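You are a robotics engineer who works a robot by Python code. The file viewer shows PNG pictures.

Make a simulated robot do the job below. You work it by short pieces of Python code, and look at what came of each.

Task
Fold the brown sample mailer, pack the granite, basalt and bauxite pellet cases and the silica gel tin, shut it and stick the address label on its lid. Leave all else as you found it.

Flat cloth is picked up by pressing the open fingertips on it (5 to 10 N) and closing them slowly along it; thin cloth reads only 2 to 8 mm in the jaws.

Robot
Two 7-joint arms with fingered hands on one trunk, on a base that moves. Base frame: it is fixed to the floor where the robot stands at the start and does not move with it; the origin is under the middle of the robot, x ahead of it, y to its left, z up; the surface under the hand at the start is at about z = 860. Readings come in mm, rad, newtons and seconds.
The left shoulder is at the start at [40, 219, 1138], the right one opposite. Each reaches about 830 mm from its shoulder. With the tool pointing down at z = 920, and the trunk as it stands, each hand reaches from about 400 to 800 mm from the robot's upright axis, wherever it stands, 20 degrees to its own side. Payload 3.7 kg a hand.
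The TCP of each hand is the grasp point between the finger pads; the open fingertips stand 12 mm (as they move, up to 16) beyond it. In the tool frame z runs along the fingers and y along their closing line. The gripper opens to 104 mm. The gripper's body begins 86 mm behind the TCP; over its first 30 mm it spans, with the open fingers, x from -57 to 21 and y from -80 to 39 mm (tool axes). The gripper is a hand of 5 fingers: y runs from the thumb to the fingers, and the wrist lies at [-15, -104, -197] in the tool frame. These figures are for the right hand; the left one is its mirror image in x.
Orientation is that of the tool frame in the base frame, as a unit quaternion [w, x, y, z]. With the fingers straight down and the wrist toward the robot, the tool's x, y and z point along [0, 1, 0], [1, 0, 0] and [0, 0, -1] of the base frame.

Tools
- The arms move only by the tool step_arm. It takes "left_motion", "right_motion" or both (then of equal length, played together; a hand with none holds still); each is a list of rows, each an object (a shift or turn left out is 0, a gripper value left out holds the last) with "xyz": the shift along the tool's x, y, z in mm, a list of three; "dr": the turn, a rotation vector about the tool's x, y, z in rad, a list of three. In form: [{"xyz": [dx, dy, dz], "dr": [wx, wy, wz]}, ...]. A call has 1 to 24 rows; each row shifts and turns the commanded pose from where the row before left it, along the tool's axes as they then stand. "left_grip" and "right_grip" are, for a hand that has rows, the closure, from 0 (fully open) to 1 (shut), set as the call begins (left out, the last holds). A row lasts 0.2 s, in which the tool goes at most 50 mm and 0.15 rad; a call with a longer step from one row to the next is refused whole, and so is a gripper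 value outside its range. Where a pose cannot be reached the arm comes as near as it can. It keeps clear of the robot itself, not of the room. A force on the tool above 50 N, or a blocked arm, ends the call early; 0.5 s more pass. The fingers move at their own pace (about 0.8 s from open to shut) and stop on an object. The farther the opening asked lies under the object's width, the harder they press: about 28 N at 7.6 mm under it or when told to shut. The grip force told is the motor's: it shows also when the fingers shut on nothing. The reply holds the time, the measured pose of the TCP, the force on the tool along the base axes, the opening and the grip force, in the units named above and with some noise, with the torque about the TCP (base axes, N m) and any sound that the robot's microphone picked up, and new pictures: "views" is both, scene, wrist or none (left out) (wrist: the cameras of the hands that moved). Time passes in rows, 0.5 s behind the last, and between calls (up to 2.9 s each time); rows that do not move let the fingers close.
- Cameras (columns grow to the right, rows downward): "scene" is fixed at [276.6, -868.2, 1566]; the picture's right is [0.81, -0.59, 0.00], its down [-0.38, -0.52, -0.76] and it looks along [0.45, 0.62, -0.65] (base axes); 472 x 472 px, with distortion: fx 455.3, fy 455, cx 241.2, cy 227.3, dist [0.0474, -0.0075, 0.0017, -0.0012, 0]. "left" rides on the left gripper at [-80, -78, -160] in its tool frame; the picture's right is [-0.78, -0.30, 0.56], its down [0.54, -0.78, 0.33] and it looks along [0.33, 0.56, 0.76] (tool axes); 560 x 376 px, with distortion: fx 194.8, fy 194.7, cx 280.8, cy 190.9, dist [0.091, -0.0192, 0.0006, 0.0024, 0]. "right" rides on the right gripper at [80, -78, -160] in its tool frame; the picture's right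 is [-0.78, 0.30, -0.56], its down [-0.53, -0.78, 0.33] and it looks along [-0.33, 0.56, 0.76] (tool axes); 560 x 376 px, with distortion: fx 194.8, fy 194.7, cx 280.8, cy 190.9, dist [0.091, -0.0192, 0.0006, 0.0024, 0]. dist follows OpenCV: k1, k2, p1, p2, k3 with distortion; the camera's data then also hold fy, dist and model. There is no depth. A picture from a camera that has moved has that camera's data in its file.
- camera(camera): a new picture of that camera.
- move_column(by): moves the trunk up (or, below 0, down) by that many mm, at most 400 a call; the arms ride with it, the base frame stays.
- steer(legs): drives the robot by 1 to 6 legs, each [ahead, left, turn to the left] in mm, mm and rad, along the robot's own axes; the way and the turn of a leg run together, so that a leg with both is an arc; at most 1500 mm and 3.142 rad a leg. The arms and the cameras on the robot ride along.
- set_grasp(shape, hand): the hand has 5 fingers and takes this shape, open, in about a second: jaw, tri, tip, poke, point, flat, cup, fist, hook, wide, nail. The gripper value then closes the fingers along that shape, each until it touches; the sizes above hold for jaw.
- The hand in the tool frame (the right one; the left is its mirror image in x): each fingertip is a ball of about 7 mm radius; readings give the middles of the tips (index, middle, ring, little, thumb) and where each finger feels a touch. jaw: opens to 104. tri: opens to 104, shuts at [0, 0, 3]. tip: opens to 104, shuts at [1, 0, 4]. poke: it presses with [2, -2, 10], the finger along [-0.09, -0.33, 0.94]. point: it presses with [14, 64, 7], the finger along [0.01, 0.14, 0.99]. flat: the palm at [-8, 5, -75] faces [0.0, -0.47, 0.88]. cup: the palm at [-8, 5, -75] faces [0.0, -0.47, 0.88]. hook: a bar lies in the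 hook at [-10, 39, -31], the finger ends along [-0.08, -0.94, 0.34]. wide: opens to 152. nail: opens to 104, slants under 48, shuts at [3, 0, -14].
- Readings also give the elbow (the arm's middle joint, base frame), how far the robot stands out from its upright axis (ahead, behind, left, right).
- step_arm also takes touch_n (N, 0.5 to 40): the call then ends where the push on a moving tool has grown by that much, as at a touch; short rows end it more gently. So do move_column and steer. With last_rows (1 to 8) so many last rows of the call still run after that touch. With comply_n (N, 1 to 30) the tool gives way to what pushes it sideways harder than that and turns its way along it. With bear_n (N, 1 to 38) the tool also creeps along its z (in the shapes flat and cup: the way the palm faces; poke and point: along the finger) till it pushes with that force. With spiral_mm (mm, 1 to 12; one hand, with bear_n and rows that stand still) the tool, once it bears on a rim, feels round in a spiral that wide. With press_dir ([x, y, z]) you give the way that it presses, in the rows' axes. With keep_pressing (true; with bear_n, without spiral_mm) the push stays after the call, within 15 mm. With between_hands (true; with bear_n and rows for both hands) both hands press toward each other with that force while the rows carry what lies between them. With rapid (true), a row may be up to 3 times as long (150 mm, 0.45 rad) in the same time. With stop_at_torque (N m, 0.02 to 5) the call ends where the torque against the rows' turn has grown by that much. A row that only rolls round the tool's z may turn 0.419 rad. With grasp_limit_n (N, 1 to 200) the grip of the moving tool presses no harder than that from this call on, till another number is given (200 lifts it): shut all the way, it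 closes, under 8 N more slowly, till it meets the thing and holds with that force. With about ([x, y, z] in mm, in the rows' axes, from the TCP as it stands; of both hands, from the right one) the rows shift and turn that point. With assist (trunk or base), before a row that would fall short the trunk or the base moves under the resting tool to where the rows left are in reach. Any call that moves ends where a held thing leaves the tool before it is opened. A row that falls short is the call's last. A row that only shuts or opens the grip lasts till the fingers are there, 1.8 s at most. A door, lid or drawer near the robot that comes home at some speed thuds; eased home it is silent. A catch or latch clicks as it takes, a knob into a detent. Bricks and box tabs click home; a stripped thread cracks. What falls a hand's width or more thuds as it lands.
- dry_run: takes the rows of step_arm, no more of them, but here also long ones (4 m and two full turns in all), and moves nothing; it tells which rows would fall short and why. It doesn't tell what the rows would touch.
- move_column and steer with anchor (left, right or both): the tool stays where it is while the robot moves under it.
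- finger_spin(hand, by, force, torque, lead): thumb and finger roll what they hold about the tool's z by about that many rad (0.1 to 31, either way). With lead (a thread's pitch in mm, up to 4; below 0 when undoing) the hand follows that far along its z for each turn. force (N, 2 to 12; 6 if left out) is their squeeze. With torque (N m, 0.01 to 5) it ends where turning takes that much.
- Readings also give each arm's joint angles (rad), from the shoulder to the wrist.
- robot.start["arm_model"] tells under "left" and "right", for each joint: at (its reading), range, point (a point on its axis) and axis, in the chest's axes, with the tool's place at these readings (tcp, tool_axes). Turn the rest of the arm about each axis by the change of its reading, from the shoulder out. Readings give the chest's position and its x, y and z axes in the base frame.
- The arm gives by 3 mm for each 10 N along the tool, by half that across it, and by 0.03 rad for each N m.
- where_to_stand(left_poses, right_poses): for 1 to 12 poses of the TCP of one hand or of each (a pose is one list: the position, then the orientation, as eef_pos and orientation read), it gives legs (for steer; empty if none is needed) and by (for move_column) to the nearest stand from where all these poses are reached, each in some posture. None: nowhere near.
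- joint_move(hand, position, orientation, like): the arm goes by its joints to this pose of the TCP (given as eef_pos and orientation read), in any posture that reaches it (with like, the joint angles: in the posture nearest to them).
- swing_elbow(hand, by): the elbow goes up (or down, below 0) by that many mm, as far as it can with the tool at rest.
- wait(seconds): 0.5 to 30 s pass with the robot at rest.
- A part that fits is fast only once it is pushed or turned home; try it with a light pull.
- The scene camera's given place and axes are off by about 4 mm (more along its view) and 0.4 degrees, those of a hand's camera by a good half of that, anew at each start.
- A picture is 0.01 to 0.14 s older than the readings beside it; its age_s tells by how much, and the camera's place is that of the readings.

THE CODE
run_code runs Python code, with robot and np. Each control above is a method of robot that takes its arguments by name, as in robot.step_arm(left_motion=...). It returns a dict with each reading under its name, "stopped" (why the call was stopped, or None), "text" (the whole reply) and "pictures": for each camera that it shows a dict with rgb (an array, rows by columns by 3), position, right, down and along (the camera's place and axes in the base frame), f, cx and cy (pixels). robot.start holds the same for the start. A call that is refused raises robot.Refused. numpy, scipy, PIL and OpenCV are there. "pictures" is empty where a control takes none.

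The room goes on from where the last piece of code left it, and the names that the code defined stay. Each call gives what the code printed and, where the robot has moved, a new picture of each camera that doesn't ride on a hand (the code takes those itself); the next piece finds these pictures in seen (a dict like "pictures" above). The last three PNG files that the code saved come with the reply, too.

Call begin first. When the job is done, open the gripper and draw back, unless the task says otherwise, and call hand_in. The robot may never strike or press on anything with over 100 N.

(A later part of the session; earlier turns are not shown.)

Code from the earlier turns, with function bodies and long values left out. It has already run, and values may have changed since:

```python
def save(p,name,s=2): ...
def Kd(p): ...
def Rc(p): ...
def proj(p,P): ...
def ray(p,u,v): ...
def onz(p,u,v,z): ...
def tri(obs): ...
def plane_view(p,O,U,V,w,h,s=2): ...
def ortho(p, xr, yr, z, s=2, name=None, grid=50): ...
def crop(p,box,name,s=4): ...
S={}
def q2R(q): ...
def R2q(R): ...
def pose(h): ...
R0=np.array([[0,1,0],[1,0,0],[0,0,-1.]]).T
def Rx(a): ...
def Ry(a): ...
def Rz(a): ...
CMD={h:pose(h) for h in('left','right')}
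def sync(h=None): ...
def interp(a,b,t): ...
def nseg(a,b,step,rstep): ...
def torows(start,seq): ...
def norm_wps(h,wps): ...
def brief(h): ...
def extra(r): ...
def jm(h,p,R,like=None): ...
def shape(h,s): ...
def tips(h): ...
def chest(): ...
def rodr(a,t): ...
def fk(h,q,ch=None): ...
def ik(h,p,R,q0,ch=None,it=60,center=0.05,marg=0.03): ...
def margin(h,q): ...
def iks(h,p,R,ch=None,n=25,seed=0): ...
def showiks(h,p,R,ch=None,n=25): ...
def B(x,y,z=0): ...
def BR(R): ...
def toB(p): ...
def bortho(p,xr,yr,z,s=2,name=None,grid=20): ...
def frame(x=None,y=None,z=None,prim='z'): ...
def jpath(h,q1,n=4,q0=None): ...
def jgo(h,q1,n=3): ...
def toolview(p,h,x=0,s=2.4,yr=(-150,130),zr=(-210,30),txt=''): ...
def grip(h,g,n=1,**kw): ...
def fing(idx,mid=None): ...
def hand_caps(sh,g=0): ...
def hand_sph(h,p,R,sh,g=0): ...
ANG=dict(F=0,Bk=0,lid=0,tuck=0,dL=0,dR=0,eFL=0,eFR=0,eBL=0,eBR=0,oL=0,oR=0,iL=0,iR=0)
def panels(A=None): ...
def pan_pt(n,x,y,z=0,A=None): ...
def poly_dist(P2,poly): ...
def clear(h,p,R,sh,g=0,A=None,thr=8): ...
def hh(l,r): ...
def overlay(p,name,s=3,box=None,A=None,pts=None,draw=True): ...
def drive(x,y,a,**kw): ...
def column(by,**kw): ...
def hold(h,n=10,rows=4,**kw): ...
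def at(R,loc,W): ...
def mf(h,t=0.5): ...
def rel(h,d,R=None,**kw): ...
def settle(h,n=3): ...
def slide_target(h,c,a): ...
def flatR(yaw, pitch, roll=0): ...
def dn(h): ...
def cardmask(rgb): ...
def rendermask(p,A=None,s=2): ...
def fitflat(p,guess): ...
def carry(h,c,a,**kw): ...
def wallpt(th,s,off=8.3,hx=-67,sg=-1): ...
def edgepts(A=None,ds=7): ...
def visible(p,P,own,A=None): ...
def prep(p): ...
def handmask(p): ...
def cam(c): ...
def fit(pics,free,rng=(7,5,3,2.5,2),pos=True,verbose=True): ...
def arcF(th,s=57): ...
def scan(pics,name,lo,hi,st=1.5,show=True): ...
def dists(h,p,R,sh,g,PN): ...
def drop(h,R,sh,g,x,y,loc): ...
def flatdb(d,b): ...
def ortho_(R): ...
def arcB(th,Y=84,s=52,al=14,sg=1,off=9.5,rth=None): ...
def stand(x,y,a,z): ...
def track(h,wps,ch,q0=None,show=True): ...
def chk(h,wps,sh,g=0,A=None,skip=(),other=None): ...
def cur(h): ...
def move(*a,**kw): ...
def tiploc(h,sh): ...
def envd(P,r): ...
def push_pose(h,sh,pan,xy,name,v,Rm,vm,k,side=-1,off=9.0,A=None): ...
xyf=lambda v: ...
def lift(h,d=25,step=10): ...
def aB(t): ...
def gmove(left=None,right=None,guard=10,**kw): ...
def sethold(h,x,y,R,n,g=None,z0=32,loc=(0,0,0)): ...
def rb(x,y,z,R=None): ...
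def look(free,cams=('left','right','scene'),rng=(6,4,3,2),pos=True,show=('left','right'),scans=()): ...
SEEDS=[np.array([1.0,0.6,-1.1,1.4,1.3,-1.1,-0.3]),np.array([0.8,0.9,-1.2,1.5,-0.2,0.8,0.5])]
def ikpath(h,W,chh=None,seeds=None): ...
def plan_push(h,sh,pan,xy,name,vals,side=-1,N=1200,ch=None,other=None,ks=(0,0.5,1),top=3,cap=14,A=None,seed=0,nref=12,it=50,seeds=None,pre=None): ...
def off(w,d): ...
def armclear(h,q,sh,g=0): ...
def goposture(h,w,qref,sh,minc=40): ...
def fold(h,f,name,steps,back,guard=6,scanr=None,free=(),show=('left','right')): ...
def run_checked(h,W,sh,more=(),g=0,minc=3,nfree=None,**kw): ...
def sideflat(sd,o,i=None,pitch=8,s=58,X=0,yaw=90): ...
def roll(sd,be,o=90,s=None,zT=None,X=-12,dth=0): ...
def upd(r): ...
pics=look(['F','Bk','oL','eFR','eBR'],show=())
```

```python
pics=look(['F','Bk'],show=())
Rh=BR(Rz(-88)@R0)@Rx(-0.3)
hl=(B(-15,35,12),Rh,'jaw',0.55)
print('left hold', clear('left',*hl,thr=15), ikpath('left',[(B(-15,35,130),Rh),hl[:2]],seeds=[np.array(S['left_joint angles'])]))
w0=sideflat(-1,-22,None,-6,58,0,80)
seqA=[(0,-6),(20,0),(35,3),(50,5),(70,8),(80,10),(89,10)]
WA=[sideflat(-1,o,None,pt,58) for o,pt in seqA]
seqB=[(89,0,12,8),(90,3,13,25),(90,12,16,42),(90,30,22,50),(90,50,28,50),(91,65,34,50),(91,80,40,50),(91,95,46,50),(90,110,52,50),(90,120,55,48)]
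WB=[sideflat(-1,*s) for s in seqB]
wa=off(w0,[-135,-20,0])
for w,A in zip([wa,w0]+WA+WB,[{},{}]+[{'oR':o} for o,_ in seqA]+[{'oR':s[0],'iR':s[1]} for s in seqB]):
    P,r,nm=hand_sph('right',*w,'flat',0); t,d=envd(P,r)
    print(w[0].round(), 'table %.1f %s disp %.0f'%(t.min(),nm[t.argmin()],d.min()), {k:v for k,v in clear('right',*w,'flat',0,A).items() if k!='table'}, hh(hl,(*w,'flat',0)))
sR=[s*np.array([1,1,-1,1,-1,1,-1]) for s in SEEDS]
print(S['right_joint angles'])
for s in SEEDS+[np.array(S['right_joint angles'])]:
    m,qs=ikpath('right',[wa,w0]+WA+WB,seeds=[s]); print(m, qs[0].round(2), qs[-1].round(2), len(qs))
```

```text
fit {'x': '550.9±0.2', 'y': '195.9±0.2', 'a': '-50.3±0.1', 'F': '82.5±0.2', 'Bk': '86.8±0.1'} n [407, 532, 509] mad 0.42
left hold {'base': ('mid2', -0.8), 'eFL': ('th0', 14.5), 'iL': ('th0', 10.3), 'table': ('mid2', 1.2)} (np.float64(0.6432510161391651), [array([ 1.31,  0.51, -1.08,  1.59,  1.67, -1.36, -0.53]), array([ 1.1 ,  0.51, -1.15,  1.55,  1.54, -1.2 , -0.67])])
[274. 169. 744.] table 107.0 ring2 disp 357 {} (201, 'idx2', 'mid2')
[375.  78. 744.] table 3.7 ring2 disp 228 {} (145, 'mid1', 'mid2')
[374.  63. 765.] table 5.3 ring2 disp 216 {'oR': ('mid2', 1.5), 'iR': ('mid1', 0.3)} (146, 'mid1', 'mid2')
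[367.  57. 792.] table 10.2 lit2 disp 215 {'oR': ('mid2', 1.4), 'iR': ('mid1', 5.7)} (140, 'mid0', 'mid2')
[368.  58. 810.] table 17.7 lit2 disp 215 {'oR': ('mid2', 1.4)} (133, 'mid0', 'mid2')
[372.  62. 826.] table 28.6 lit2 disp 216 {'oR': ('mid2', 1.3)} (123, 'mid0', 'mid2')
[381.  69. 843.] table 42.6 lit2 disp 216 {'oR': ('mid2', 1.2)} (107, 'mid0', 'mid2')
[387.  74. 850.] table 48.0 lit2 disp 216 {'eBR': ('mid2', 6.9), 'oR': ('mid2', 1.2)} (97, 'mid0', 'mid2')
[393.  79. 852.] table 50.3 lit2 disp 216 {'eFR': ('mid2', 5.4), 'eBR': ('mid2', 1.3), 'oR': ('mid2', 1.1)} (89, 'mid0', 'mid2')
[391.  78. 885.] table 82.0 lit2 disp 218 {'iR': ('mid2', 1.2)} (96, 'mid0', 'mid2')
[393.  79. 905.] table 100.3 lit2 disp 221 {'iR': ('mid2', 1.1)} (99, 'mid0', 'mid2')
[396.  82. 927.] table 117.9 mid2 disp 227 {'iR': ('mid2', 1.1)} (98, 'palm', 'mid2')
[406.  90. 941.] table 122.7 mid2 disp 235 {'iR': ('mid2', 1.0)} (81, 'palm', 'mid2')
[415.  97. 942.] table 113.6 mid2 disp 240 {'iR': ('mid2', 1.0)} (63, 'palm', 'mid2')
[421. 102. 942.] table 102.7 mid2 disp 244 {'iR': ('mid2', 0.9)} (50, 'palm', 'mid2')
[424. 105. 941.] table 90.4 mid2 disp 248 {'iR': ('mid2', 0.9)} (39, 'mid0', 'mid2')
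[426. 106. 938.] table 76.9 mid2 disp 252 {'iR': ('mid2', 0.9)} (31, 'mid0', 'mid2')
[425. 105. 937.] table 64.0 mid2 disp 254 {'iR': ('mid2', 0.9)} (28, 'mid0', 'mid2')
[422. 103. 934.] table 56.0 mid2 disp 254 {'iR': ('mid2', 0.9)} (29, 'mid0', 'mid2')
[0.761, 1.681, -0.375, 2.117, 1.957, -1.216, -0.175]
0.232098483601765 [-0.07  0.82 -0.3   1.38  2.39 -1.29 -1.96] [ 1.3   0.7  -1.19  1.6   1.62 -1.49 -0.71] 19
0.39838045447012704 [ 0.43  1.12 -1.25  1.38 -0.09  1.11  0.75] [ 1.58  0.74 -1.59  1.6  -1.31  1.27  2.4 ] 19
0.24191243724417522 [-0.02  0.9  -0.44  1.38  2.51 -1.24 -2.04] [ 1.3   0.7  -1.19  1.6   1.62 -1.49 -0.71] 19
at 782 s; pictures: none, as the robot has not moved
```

```python
ANG['F']=85
shape('right','flat')
w0=sideflat(-1,-22,None,-6,58,-25,85)
wa=off(w0,[-110,-30,0])
WA=[sideflat(-1,o,None,pt,58,X) for (o,pt),X in zip(seqA,[-25,-20,-12,-5,0,0,0])]
wb=(wa[0]+[-20,-30,170],wa[1])
m,qs=ikpath('right',[wb,wa,w0]+WA+WB,seeds=[np.array(S['right_joint angles'])]);print(m,[round(margin('right',q).min(),2) for q in qs])
run_checked('right',[wb,wa,w0],'flat',more=WA+WB,nfree=2)
print(brief('right'),toB(tips('right')).round())
```

```text
['stops so far: 1, the hardest at 52 N'] [[12.0, 94.3, -22.2], [-11.4, 101.1, -13.9], [-32.5, 95.1, -22.4], [-52.9, 70.1, -31.6], [46.1, 54.5, -47.1]]
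-1 [np.float64(0.03)]
right [(121.2, 'iR', 'lit2'), (20.7, 'iR', 'lit2'), (17.9, 'table', 'ring2')]
right hand would fall short: row 1, 2, 3, 4, 5, 6, 7, 8, 9, 10, 11, 12, 13, 14 (row 1: joint 5 at its end (1 is at the shoulder); short by 49.0 mm and 0.314 rad; another posture of the arm reaches the last pose; with assist the robot looks for a place from which the rows are in reach)
right fingertips at the last pose, as now bent (base frame): [[489.0, 174.0, 931.0], [507.0, 159.0, 922.0], [518.0, 141.0, 931.0], [514.0, 111.0, 946.0], [443.0, 180.0, 966.0]]
Traceback (most recent call last):
  File "code101", line 8, in <module>
    run_checked('right',[wb,wa,w0],'flat',more=WA+WB,nfree=2)
    ~~~~~~~~~~~^^^^^^^^^^^^^^^^^^^^^^^^^^^^^^^^^^^^^^^^^^^^^^
  File "code75", line 5, in run_checked
    assert c>minc and 'every row' in r['text']
           ^^^^^^^^^^^^^^^^^^^^^^^^^^^^^^^^^^^
AssertionError
at 783 s; pictures: scene
```

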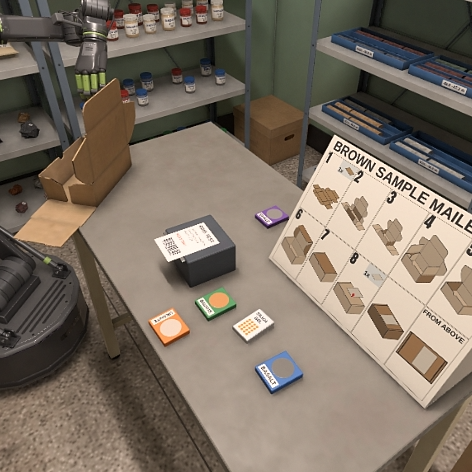

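```python
wa=off(w0,[0,-130,0]); wb=(wa[0]+[0,0,150],wa[1])
for s in SEEDS+[np.array(S['right_joint angles'])]:
    m,qs=ikpath('right',[wb,wa,w0]+WA+WB,seeds=[s]);print(m,[round(float(margin('right',q).min()),2) for q in qs],qs[0])
print(wb[0],wa[0])
r=move(right=[wb,wa,w0]+WA+WB,dry=True)
chk('right',[wb,wa,w0],'flat')
```

```text
-1 [0.27, 0.03] [ 0.59  0.91 -0.41  0.93  2.4  -1.74 -1.7 ]
-1 [0.4, 0.03] [ 0.95  1.09 -1.29  0.93 -0.21  1.6   1.18]
-1 [0.14, 0.03] [ 0.77  1.04 -0.91  0.93  2.72 -1.64 -1.85]
[261.06   8.94 893.72] [261.06   8.94 743.72]
right hand would fall short: row 2 (row 2: the arm is stretched; short by 33.0 mm and 0.0 rad; another posture of the arm reaches the last pose; with assist the robot looks for a place from which the rows are in reach)
right fingertips at the last pose, as now bent (base frame): [[489.0, 174.0, 931.0], [507.0, 159.0, 922.0], [518.0, 141.0, 931.0], [514.0, 111.0, 946.0], [443.0, 180.0, 966.0]]
right [(114.0, 'iR', 'idx2'), (20.5, 'iR', 'mid2'), (17.9, 'table', 'ring2')]
at 783 s; pictures: scene
```

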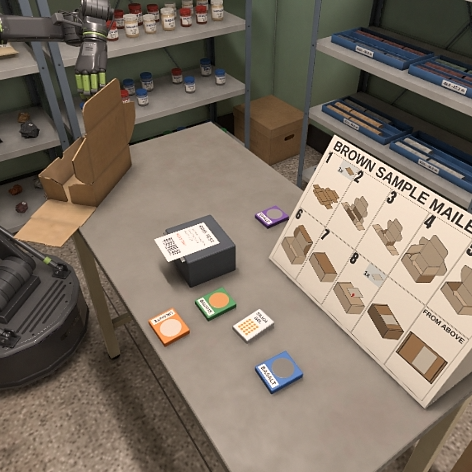

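```python
wa=off(w0,[-70,-110,0]); wb=(wa[0]+[0,0,150],wa[1])
m,qs=ikpath('right',[wb,wa,w0]+WA+WB,seeds=[np.array(S['right_joint angles'])]);print(m,[round(float(margin('right',q).min()),2) for q in qs],qs[0])
run_checked('right',[wb,wa,w0],'flat',more=WA+WB,nfree=2)
print(brief('right'),toB(tips('right')).round())
```

```text
0.03277685377049666 [0.03, 0.29, 0.43, 0.29, 0.34, 0.36, 0.39, 0.43, 0.46, 0.49, 0.49, 0.5, 0.51, 0.53, 0.55, 0.56, 0.55, 0.54, 0.52, 0.52] [ 0.42  1.26 -0.75  1.35  2.83 -1.45 -1.91]
right [(108.7, 'iR', 'lit2'), (15.7, 'iR', 'ring2'), (17.9, 'table', 'ring2')]
right hand would fall short: row 1, 2, 3, 4, 5, 6, 7, 8, 9, 10 (row 1: joint 5 at its end (1 is at the shoulder); short by 55.0 mm and 0.332 rad; another posture of the arm reaches the last pose; with assist the robot looks for a place from which the rows are in reach)
right fingertips at the last pose, as now bent (base frame): [[489.0, 174.0, 931.0], [507.0, 159.0, 922.0], [518.0, 141.0, 931.0], [514.0, 111.0, 946.0], [443.0, 180.0, 966.0]]
Traceback (most recent call last):
  File "code103", line 3, in <module>
    run_checked('right',[wb,wa,w0],'flat',more=WA+WB,nfree=2)
    ~~~~~~~~~~~^^^^^^^^^^^^^^^^^^^^^^^^^^^^^^^^^^^^^^^^^^^^^^
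  File "code75", line 5, in run_checked
    assert c>minc and 'every row' in r['text']
           ^^^^^^^^^^^^^^^^^^^^^^^^^^^^^^^^^^^
AssertionError
at 783 s; pictures: scene
```

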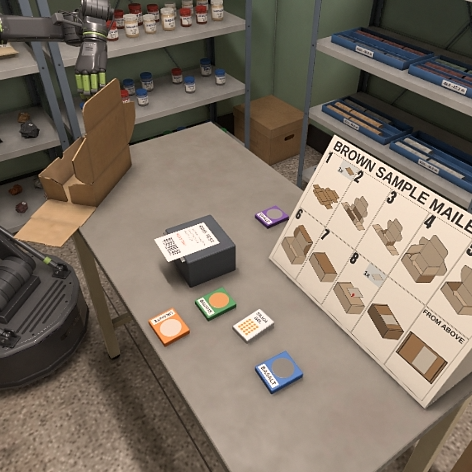

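```python
wb=off(w0,[0,-130,150]); wb2=off(w0,[-10,-128,60]); wa=off(w0,[-55,-110,0])
m,qs=ikpath('right',[wb,wb2,wa,w0]+WA+WB,seeds=[np.array(S['right_joint angles'])]);print(m,[round(float(margin('right',q).min()),2) for q in qs],qs[0])
run_checked('right',[wb,wb2,wa,w0],'flat',more=WA+WB,nfree=3)
print(brief('right'),toB(tips('right')).round(),S['right_joint angles'])
```

```text
0.13954793313126412 [0.14, 0.2, 0.21, 0.4, 0.27, 0.32, 0.35, 0.38, 0.43, 0.46, 0.49, 0.49, 0.5, 0.51, 0.53, 0.55, 0.56, 0.55, 0.54, 0.52, 0.52] [ 0.77  1.04 -0.91  0.93  2.72 -1.64 -1.85]
right [(114.0, 'iR', 'idx2'), (31.3, 'iR', 'mid2'), (8.6, 'iR', 'mid2'), (17.9, 'table', 'ring2')]
every row is in reach
right fingertips at the last pose, as now bent (base frame): [[489.0, 174.0, 931.0], [507.0, 159.0, 922.0], [518.0, 141.0, 931.0], [514.0, 111.0, 946.0], [443.0, 180.0, 966.0]]
R p=[363.1  90.6 745.8] err=[ 2.  -1.3  2.1] rerr=0.1 F=[0.3, -0.8, 0.4] gap=0.0 gf=0.2 [[ -47. -162.  -31.]
 [ -23. -153.  -27.]
 [  -1. -164.  -30.]
 [  18. -189.  -36.]
 [ -78. -202.  -43.]] [0.529, 0.674, -0.714, 0.86, 2.436, -1.452, -1.993]
at 794 s; pictures: scene
```

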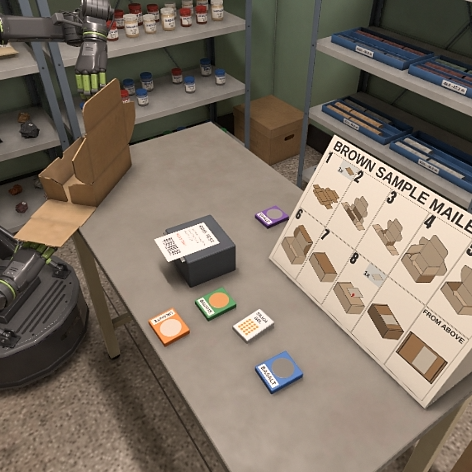

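```python
W=[(B(-15,35,130),Rh),(B(-15,35,32),Rh)]
c=chk('left',W,'jaw',0.55); r=move(left=W,dry=True); assert c>5 and 'every row' in r['text']
move(left=W[:1],step=20,lg=0.55,quiet=True); settle('left',2)
sethold('left',-15,35,Rh,24)
pics=look(['F','Bk','eFR','eBR'],show=('left',))
```

```text
left [(34.5, 'tuck', 'palm'), (11.0, 'iL', 'th0')]
every row is in reach
left fingertips at the last pose, as now bent (base frame): [[547.0, 218.0, 891.0], [558.0, 205.0, 891.0], [568.0, 192.0, 895.0], [577.0, 179.0, 907.0], [589.0, 247.0, 891.0]]
  STOP: stopped in row 9 (left hand): the force on the tool changed by as much as was asked; the commanded pose now lies on the row's line, as far along as the tool got
['left_touch: [[-10.0, 30.2, 11.7], -, -, -, [-3.7, -36.0, 12.2]]', "left joints allow a turn about the tool's z of: [2.269, -3.316]", 'stops so far: 1, the hardest at 52 N'] L p=[568.  229.4 874.8] err=[0. 0. 0.] rerr=0.0 F=[0.7, 1.3, 25.6] gap=46.7 gf=0.0 [0.13, 0.99, 18.44]
[[-20.0, 4.0, 9.0], [-3.0, 5.0, 9.0], [13.0, 4.0, 13.0], [29.0, 4.0, 25.0], [-16.0, 67.0, 11.0]]
fit {'x': '550.1±0.1', 'y': '198.1±0.1', 'a': '-50.4±0.1', 'F': '85.9±0.2', 'Bk': '85.1±0.1', 'eFR': '83.4±0.8', 'eBR': '80.2±1.0'} n [248, 199, 369] mad 0.50
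at 805 s; pictures: scene, l.png
```

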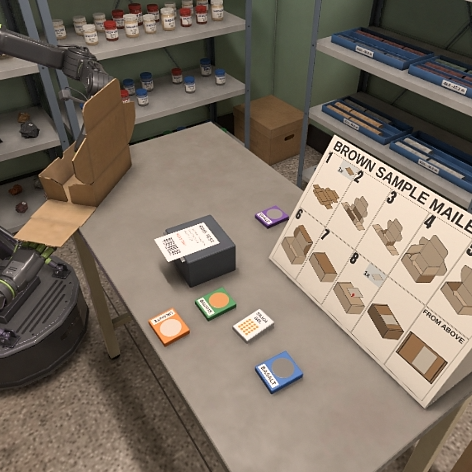

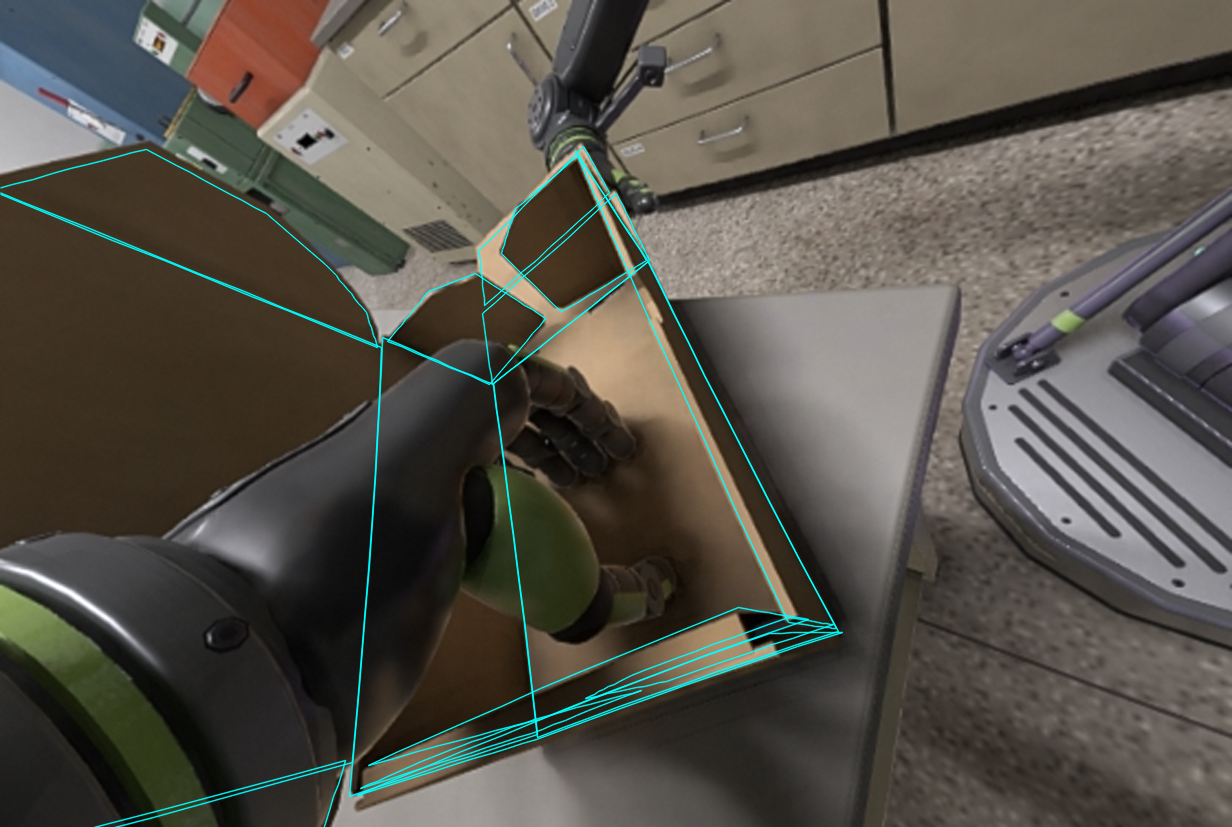

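```python
WA=[sideflat(-1,o,None,pt,58,X) for (o,pt),X in zip(seqA,[-25,-20,-12,-5,0,0,0])]
for (o,pt),w in zip(seqA,WA):
    gmove(right=[w],guard=8); print(o,mf('right'))
ANG['oR']=89
pics=look(['oR','iR','F','Bk'],show=('left','scene'))
```

```text
0 (array([ 0.2 , -0.5 , -0.51]), None)
20 (array([-0.12,  0.03, -2.24]), [None, [-9.0, 110.0, -27.5], None, None, None])
35 (array([-0.43, -0.61, -2.13]), [None, [-8.7, 115.2, -20.7], None, None, None])
50 (array([-0.53, -1.8 , -0.34]), [None, [-7.7, 116.4, -21.1], None, None, None])
70 (array([-0.44, -1.57, -0.19]), [None, [-8.3, 114.5, -18.4], None, None, None])
80 (array([ 0.36, -1.35, -0.58]), [None, [-8.9, 114.0, -17.9], None, None, None])
89 (array([-0.45, -1.04, -0.17]), [None, [-11.4, 112.4, -18.4], None, None, None])
fit {'x': '551.1±0.1', 'y': '198.2±0.1', 'a': '-50.3±0.1', 'oR': '91.1±0.5', 'iR': '-7.4±1.3', 'F': '85.8±0.2', 'Bk': '85.4±0.1'} n [298, 172, 313] mad 0.53
at 819 s; pictures: scene, l.png, s.png
```

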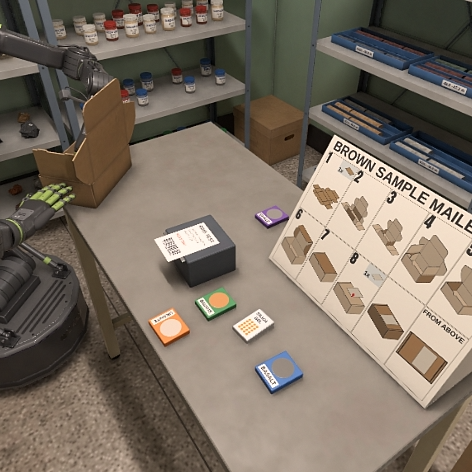

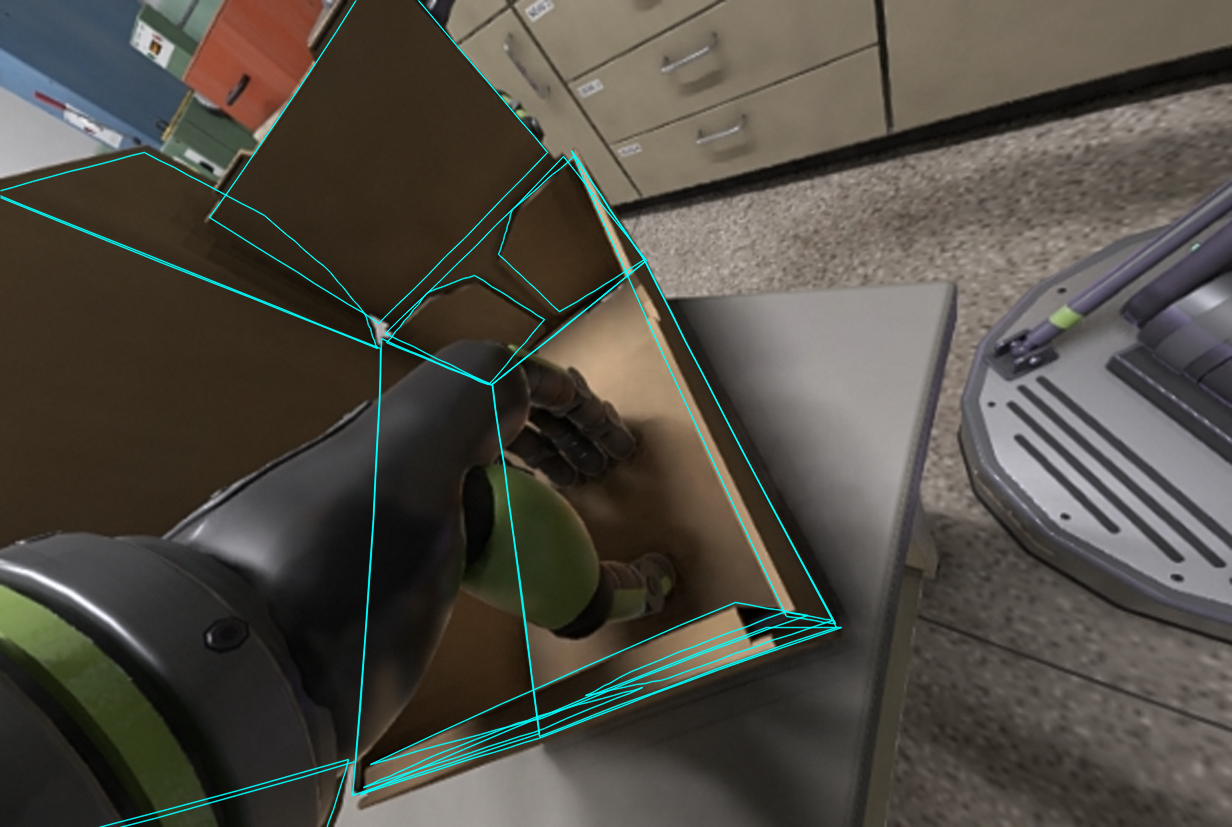

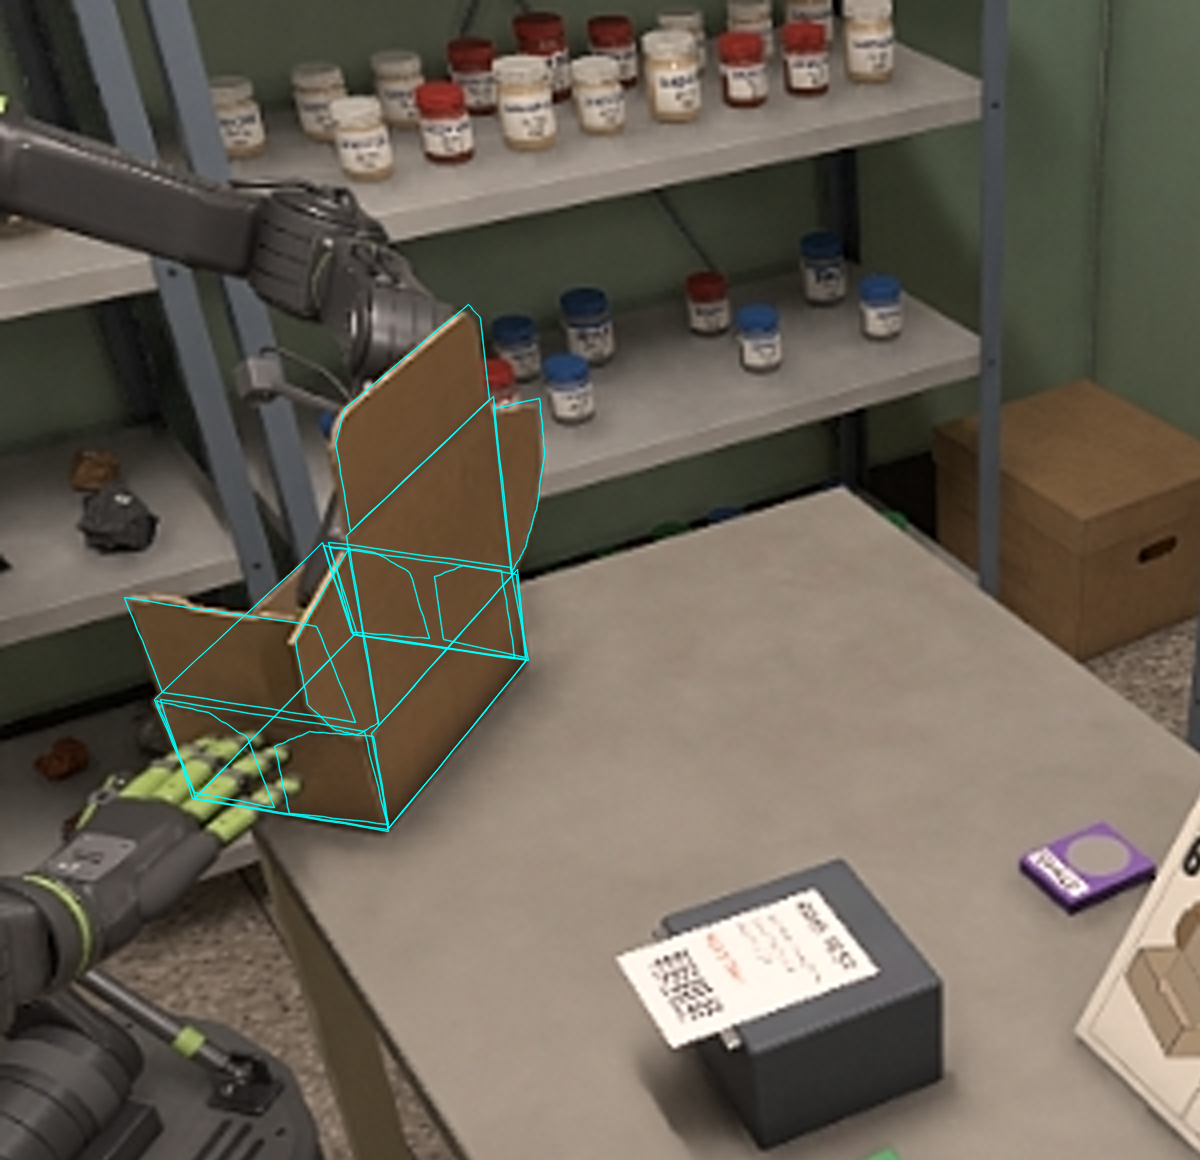

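```python
WB=[sideflat(-1,*s) for s in seqB]
for s,w in zip(seqB,WB):
    try:
        gmove(right=[w],guard=9)
    except RuntimeError as e:
        print('stop',s,e); break
    print(s,mf('right'))
ANG['oR']=s[0];ANG['iR']=s[1]
pics=look(['oR','iR','F','Bk'],show=('left','scene'),scans=[('iR',s[1]-30,s[1]+15)])
```

```text
(89, 0, 12, 8) (array([ 0.27, -0.81,  0.02]), [None, [-8.3, 114.9, -20.1], None, None, None])
(90, 3, 13, 25) (array([-0.22, -0.65, -0.3 ]), [None, [-6.8, 114.9, -19.5], None, None, None])
(90, 12, 16, 42) (array([-0.14, -1.21, -0.21]), [None, [-6.5, 113.5, -18.7], None, None, None])
(90, 30, 22, 50) (array([ 0.33, -1.09,  0.57]), [None, [-8.7, 113.5, -17.7], None, None, None])
(90, 50, 28, 50) (array([-0.17, -1.28,  0.87]), [None, [-10.7, 109.1, -13.3], None, None, None])
(91, 65, 34, 50) (array([-0.14, -1.4 ,  0.72]), [None, [-10.2, 108.7, -15.3], None, None, None])
(91, 80, 40, 50) (array([ 0.18, -0.84,  0.92]), [None, [-10.9, 108.1, -15.8], None, None, None])
(91, 95, 46, 50) (array([0.29, 0.19, 1.66]), [None, [-10.6, 106.9, -12.5], None, None, None])
(90, 110, 52, 50) (array([0.05, 0.44, 1.62]), [None, [-11.3, 106.7, -13.6], None, None, None])
(90, 120, 55, 48) (array([0.3 , 0.83, 1.16]), [None, [-9.1, 106.1, -13.8], None, None, None])
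scan iR [(106.5, 7.1), (120.0, 5.2), (132.0, 4.3)]
fit {'x': '551.2±0.1', 'y': '197.1±0.1', 'a': '-50.5±0.0', 'oR': '86.9±0.4', 'iR': '110.3±0.7', 'F': '86.1±0.2', 'Bk': '86.2±0.1'} n [263, 196, 326] mad 0.50
at 836 s; pictures: scene, l.png, s.png
```

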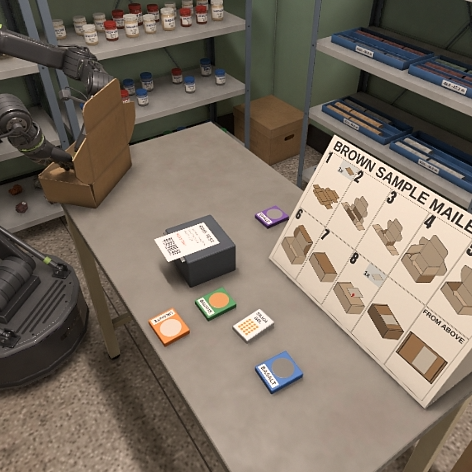

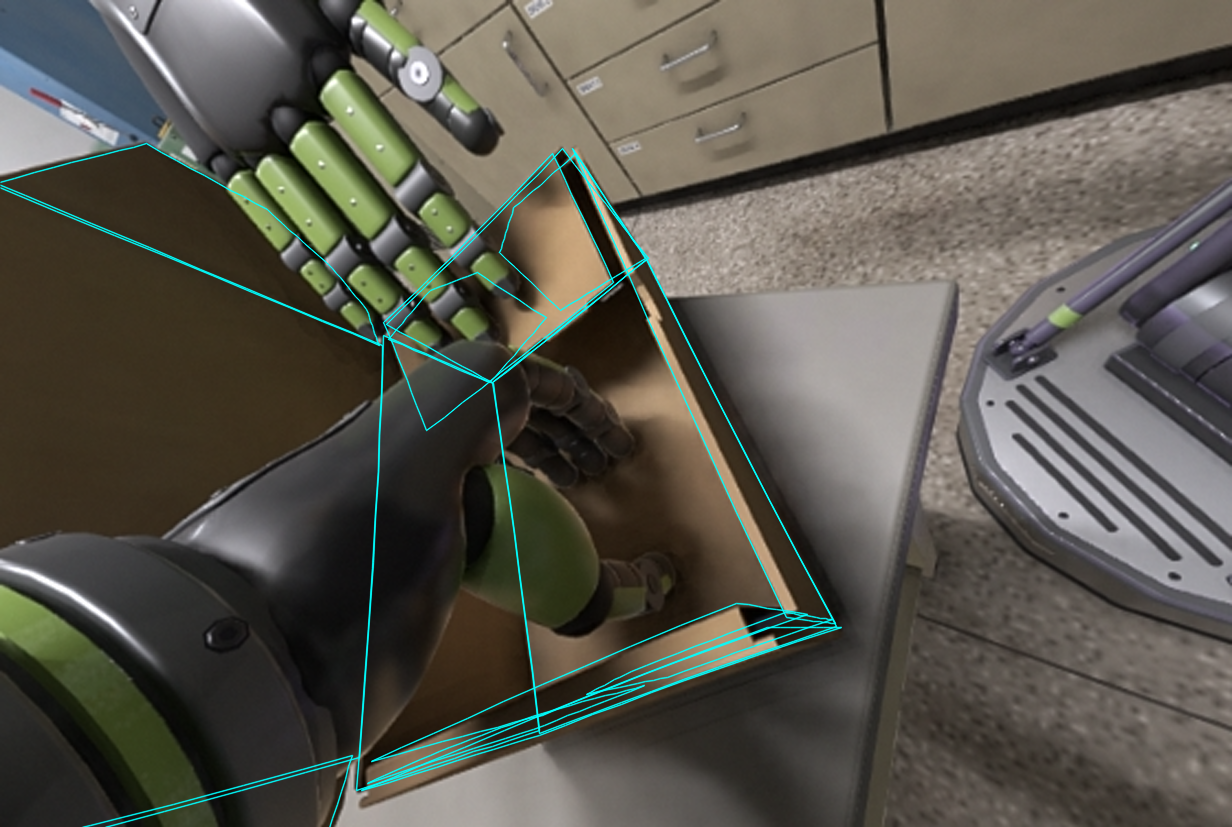

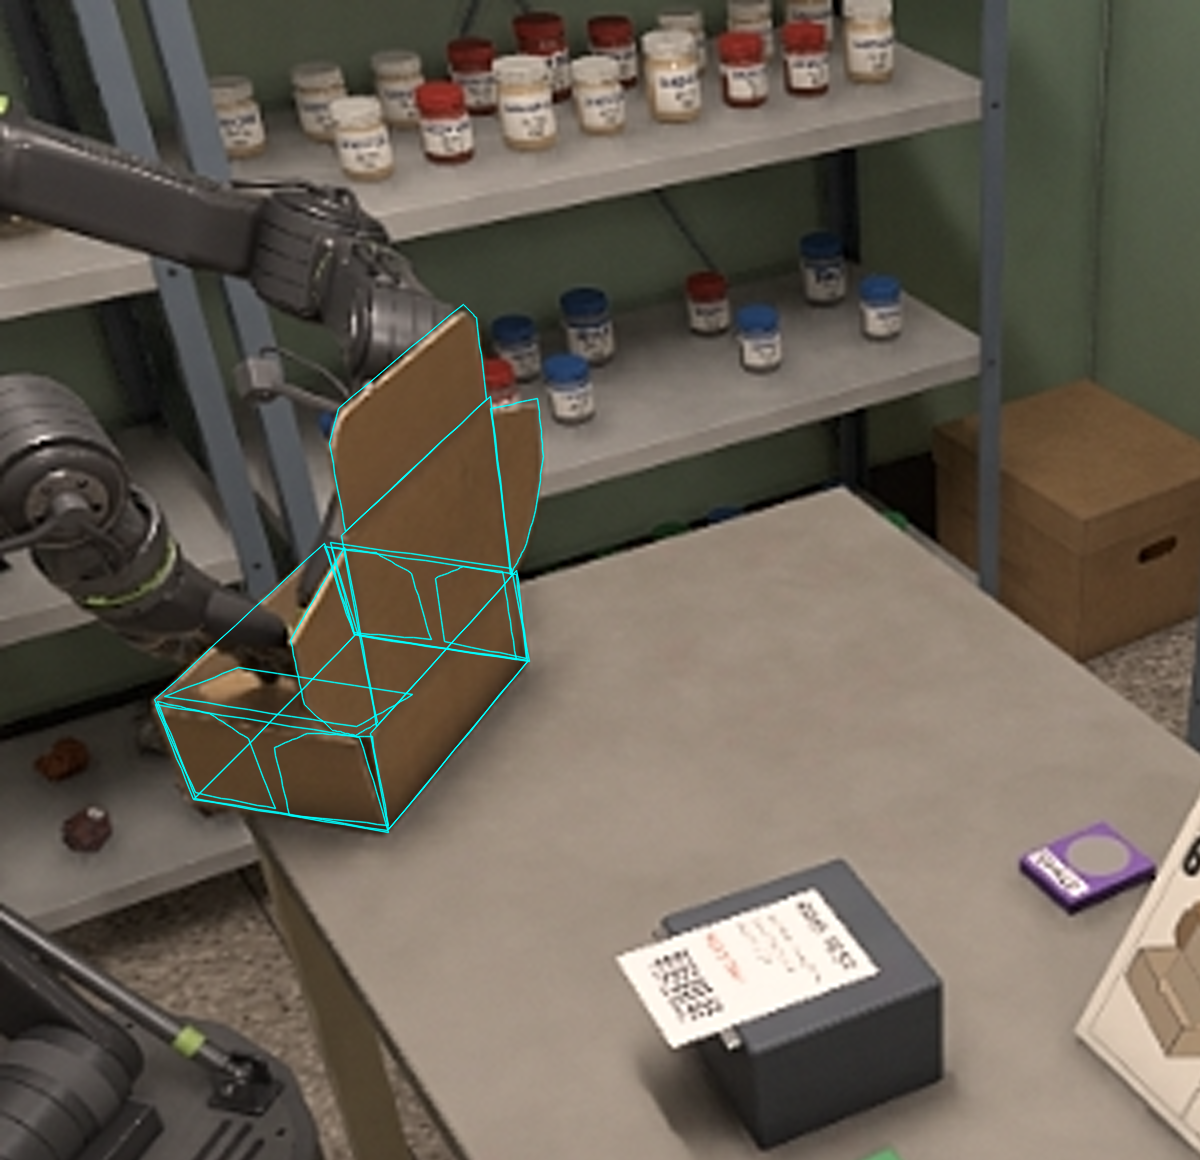

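```python
gmove(right=[sideflat(-1,88,95,46,50),sideflat(-1,82,75,38,52),sideflat(-1,74,58,32,54),sideflat(-1,66,42,30,56)],guard=6)
print(mf('right'))
gmove(right=[off(CMD['right'],[-30,-40,70])],guard=5,step=15)
ANG['oR']=72;ANG['iR']=62
pics=look(['oR','iR','F','Bk'],show=('left','right'),scans=[('iR',30,90),('oR',50,90),('iR',30,90)])
```

```text
(array([ 0.06, -0.54,  0.27]), None)
scan iR [(64.5, 12.6), (84.0, 7.4), (31.5, 5.9)]
scan oR [(66.5, 31.0), (50.0, 17.5), (87.5, 13.6)]
scan iR [(69.0, 16.3), (90.0, 10.0), (45.0, 9.8)]
fit {'x': '552.5±0.1', 'y': '197.2±0.1', 'a': '-50.1±0.0', 'oR': '64.2±0.3', 'iR': '71.0±0.4', 'F': '86.0±0.1', 'Bk': '86.5±0.1'} n [362, 190, 321] mad 0.50
at 844 s; pictures: scene, l.png, r.png
```

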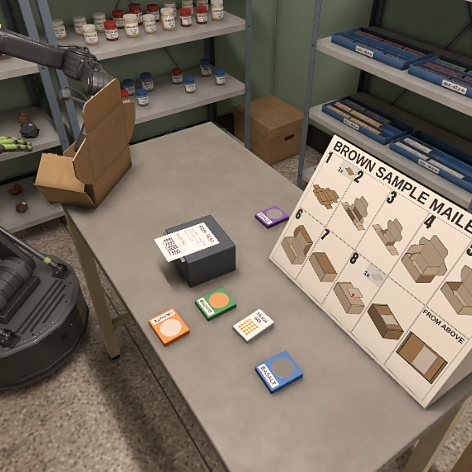

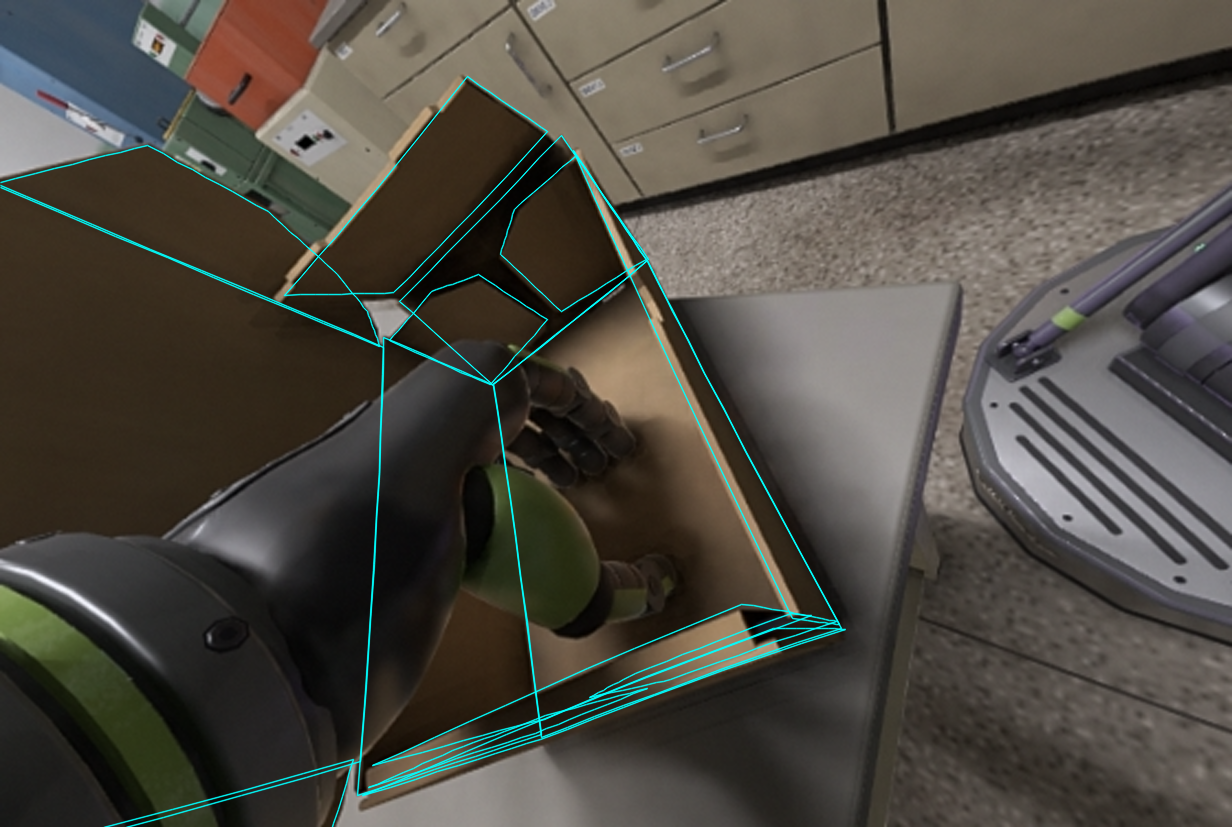

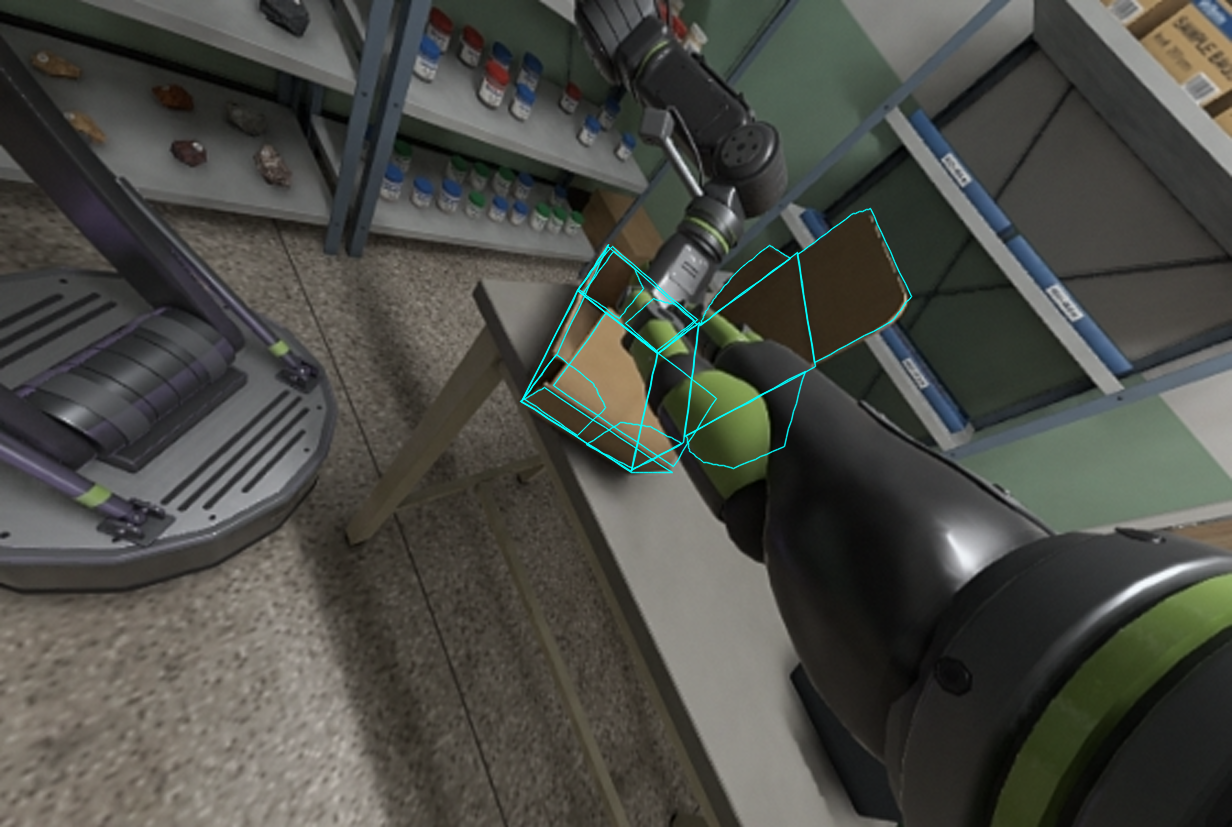

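```python
shape('right','jaw')
seqC=[(55,64),(68,72),(80,74),(90,76),(90,90),(90,105),(90,120),(90,135),(90,150),(89,160)]
WC=[roll(-1,be,o) for o,be in seqC]
for (o,be),(w,g) in zip(seqC,WC):
    print(o,be,round(g,2),toB(w[0]).round(),clear('right',*w,'jaw',round(g,2),{'oR':o,'iR':be}),hh(cur('left'),(*w,'jaw',round(g,2))))
w1=WC[0][0]; wa=(w1[0]-w1[1][:,2]*50,w1[1])
m,qs=ikpath('right',[wa]+[w for w,g in WC],seeds=[np.array(S['right_joint angles'])]);print(m)
chk('right',[wa,w1],'jaw',0.1,other=cur('left')); r=move(right=[wa]+[w for w,g in WC],dry=True)
```

```text
['left_touch: [[-9.9, 32.1, 11.2], -, -, -, [-3.5, -33.7, 12.4]]', 'stops so far: 1, the hardest at 52 N'] [[6.3, 59.5, 2.3], [-11.0, 61.3, 2.6], [-27.6, 66.1, -0.9], [-44.2, 58.8, -21.0], [6.9, -54.9, 2.7]]
55 64 0.33 [ -12. -135.   72.] {'oR': ('th2', 1.0), 'iR': ('mid2', -0.3)} (107, 'mid0', 'th2')
68 72 0.35 [ -12. -115.   76.] {'oR': ('th2', 0.9), 'iR': ('mid2', -0.3)} (85, 'mid0', 'mid2')
80 74 0.36 [-12. -98.  76.] {'eFR': ('th2', 3.7), 'oR': ('th2', 0.7), 'iR': ('mid2', -0.5)} (61, 'mid0', 'mid2')
90 76 0.36 [-12. -85.  74.] {'eFR': ('th2', -3.3), 'oR': ('th2', 0.9), 'iR': ('mid2', -0.3)} (40, 'mid0', 'mid2')
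90 90 0.41 [-12. -83.  68.] {'eFR': ('th2', -3.5), 'oR': ('th2', 0.7), 'iR': ('mid2', -0.4)} (32, 'mid0', 'mid2')
90 105 0.47 [-12. -82.  61.] {'eFR': ('th2', -3.5), 'oR': ('th2', 0.7), 'iR': ('mid2', -0.3)} (27, 'mid0', 'mid2')
90 120 0.54 [-12. -84.  54.] {'eFR': ('th2', -3.3), 'oR': ('th2', 0.9), 'iR': ('mid2', -0.1)} (26, 'mid0', 'mid2')
90 135 0.63 [-12. -86.  49.] {'eFR': ('th2', -3.7), 'oR': ('th2', 0.5), 'iR': ('mid2', -0.3)} (29, 'mid0', 'mid1')
90 150 0.72 [-12. -90.  44.] {'eFR': ('th2', -3.6), 'oR': ('th2', 0.6), 'iR': ('idx2', -0.2)} (33, 'mid0', 'mid1')
89 160 0.78 [-12. -94.  41.] {'eFR': ('th2', -2.7), 'oR': ('th2', 0.9), 'iR': ('idx2', 0.0)} (37, 'mid0', 'mid1')
0.2120917561632809
right [(41.6, 'table', 'th2'), (12.8, 'table', 'th2')]
every row is in reach
right fingertips at the last pose, as now bent (base frame): [[515.0, 187.0, 910.0], [527.0, 175.0, 910.0], [539.0, 163.0, 914.0], [543.0, 145.0, 932.0], [427.0, 112.0, 896.0]]
at 845 s; pictures: scene
```

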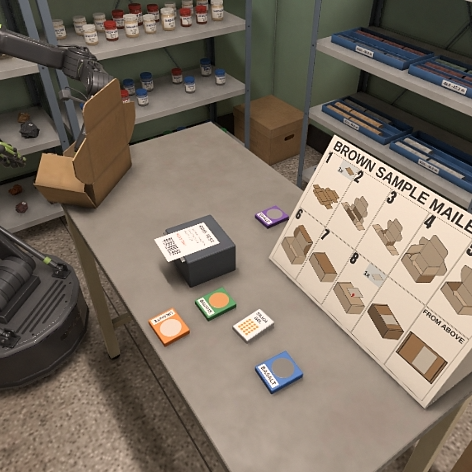

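```python
move(right=[wa],step=20,rg=0.22,quiet=True); settle('right',2)
gmove(right=[w1],guard=4)
print(mf('right'))
for (o,be),(w,g) in zip(seqC[1:],WC[1:]):
    gmove(right=[w],guard=9,rg=g); print(o,be,round(g,2),mf('right'),S['right_finger_gap'],S['right_grasp_force'])
ANG['oR']=89;ANG['iR']=158
pics=look(['oR','iR','F','Bk'],show=('left','right'))
```

```text
(array([-0.19,  0.32, -0.17]), None)
68 72 0.35 (array([ 0.21,  0.03, -0.23]), [None, None, None, None, [-0.3, -37.7, 8.9]]) 66.9 0.0
80 74 0.36 (array([-0.4 , -0.58, -0.15]), [None, None, None, None, [0.1, -36.7, 7.8]]) 65.7 0.0
90 76 0.36 (array([-1.05, -3.05,  0.13]), [None, None, None, None, [0.2, -37.3, 6.9]]) 61.8 0.8
90 90 0.41 (array([-0.23, -3.04,  1.19]), [[5.8, 31.6, 8.5], None, None, None, [-1.0, -33.7, 7.8]]) 60.9 5.0
90 105 0.47 (array([-0.59, -3.43,  2.76]), [[5.4, 28.3, 9.3], None, None, None, [-0.3, -31.3, 6.3]]) 52.9 0.9
90 120 0.54 (array([-0.12, -2.75,  2.55]), [[5.7, 24.8, 7.6], None, None, None, [-0.4, -26.9, 6.4]]) 46.3 1.8
90 135 0.63 (array([-0.22, -1.62,  3.01]), [[5.6, 20.7, 6.7], [-11.8, 20.7, 7.6], None, None, [-0.7, -22.0, 4.6]]) 38.5 1.6
90 150 0.72 (array([ 0.71, -3.19,  2.32]), [[6.3, 13.0, 4.8], [-11.2, 13.3, 4.9], None, None, [-0.5, -16.3, 3.1]]) 28.2 6.3
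89 160 0.78 (array([ 0.26, -3.36,  2.87]), [[5.7, 9.6, 4.9], None, None, None, [0.4, -13.0, 2.8]]) 21.3 1.6
fit {'x': '552.4±0.1', 'y': '197.3±0.1', 'a': '-50.3±0.0', 'oR': '89.3±0.5', 'iR': '145.9±3.8', 'F': '83.9±0.1', 'Bk': '86.1±0.1'} n [236, 161, 261] mad 0.49
at 867 s; pictures: scene, l.png, r.png
```

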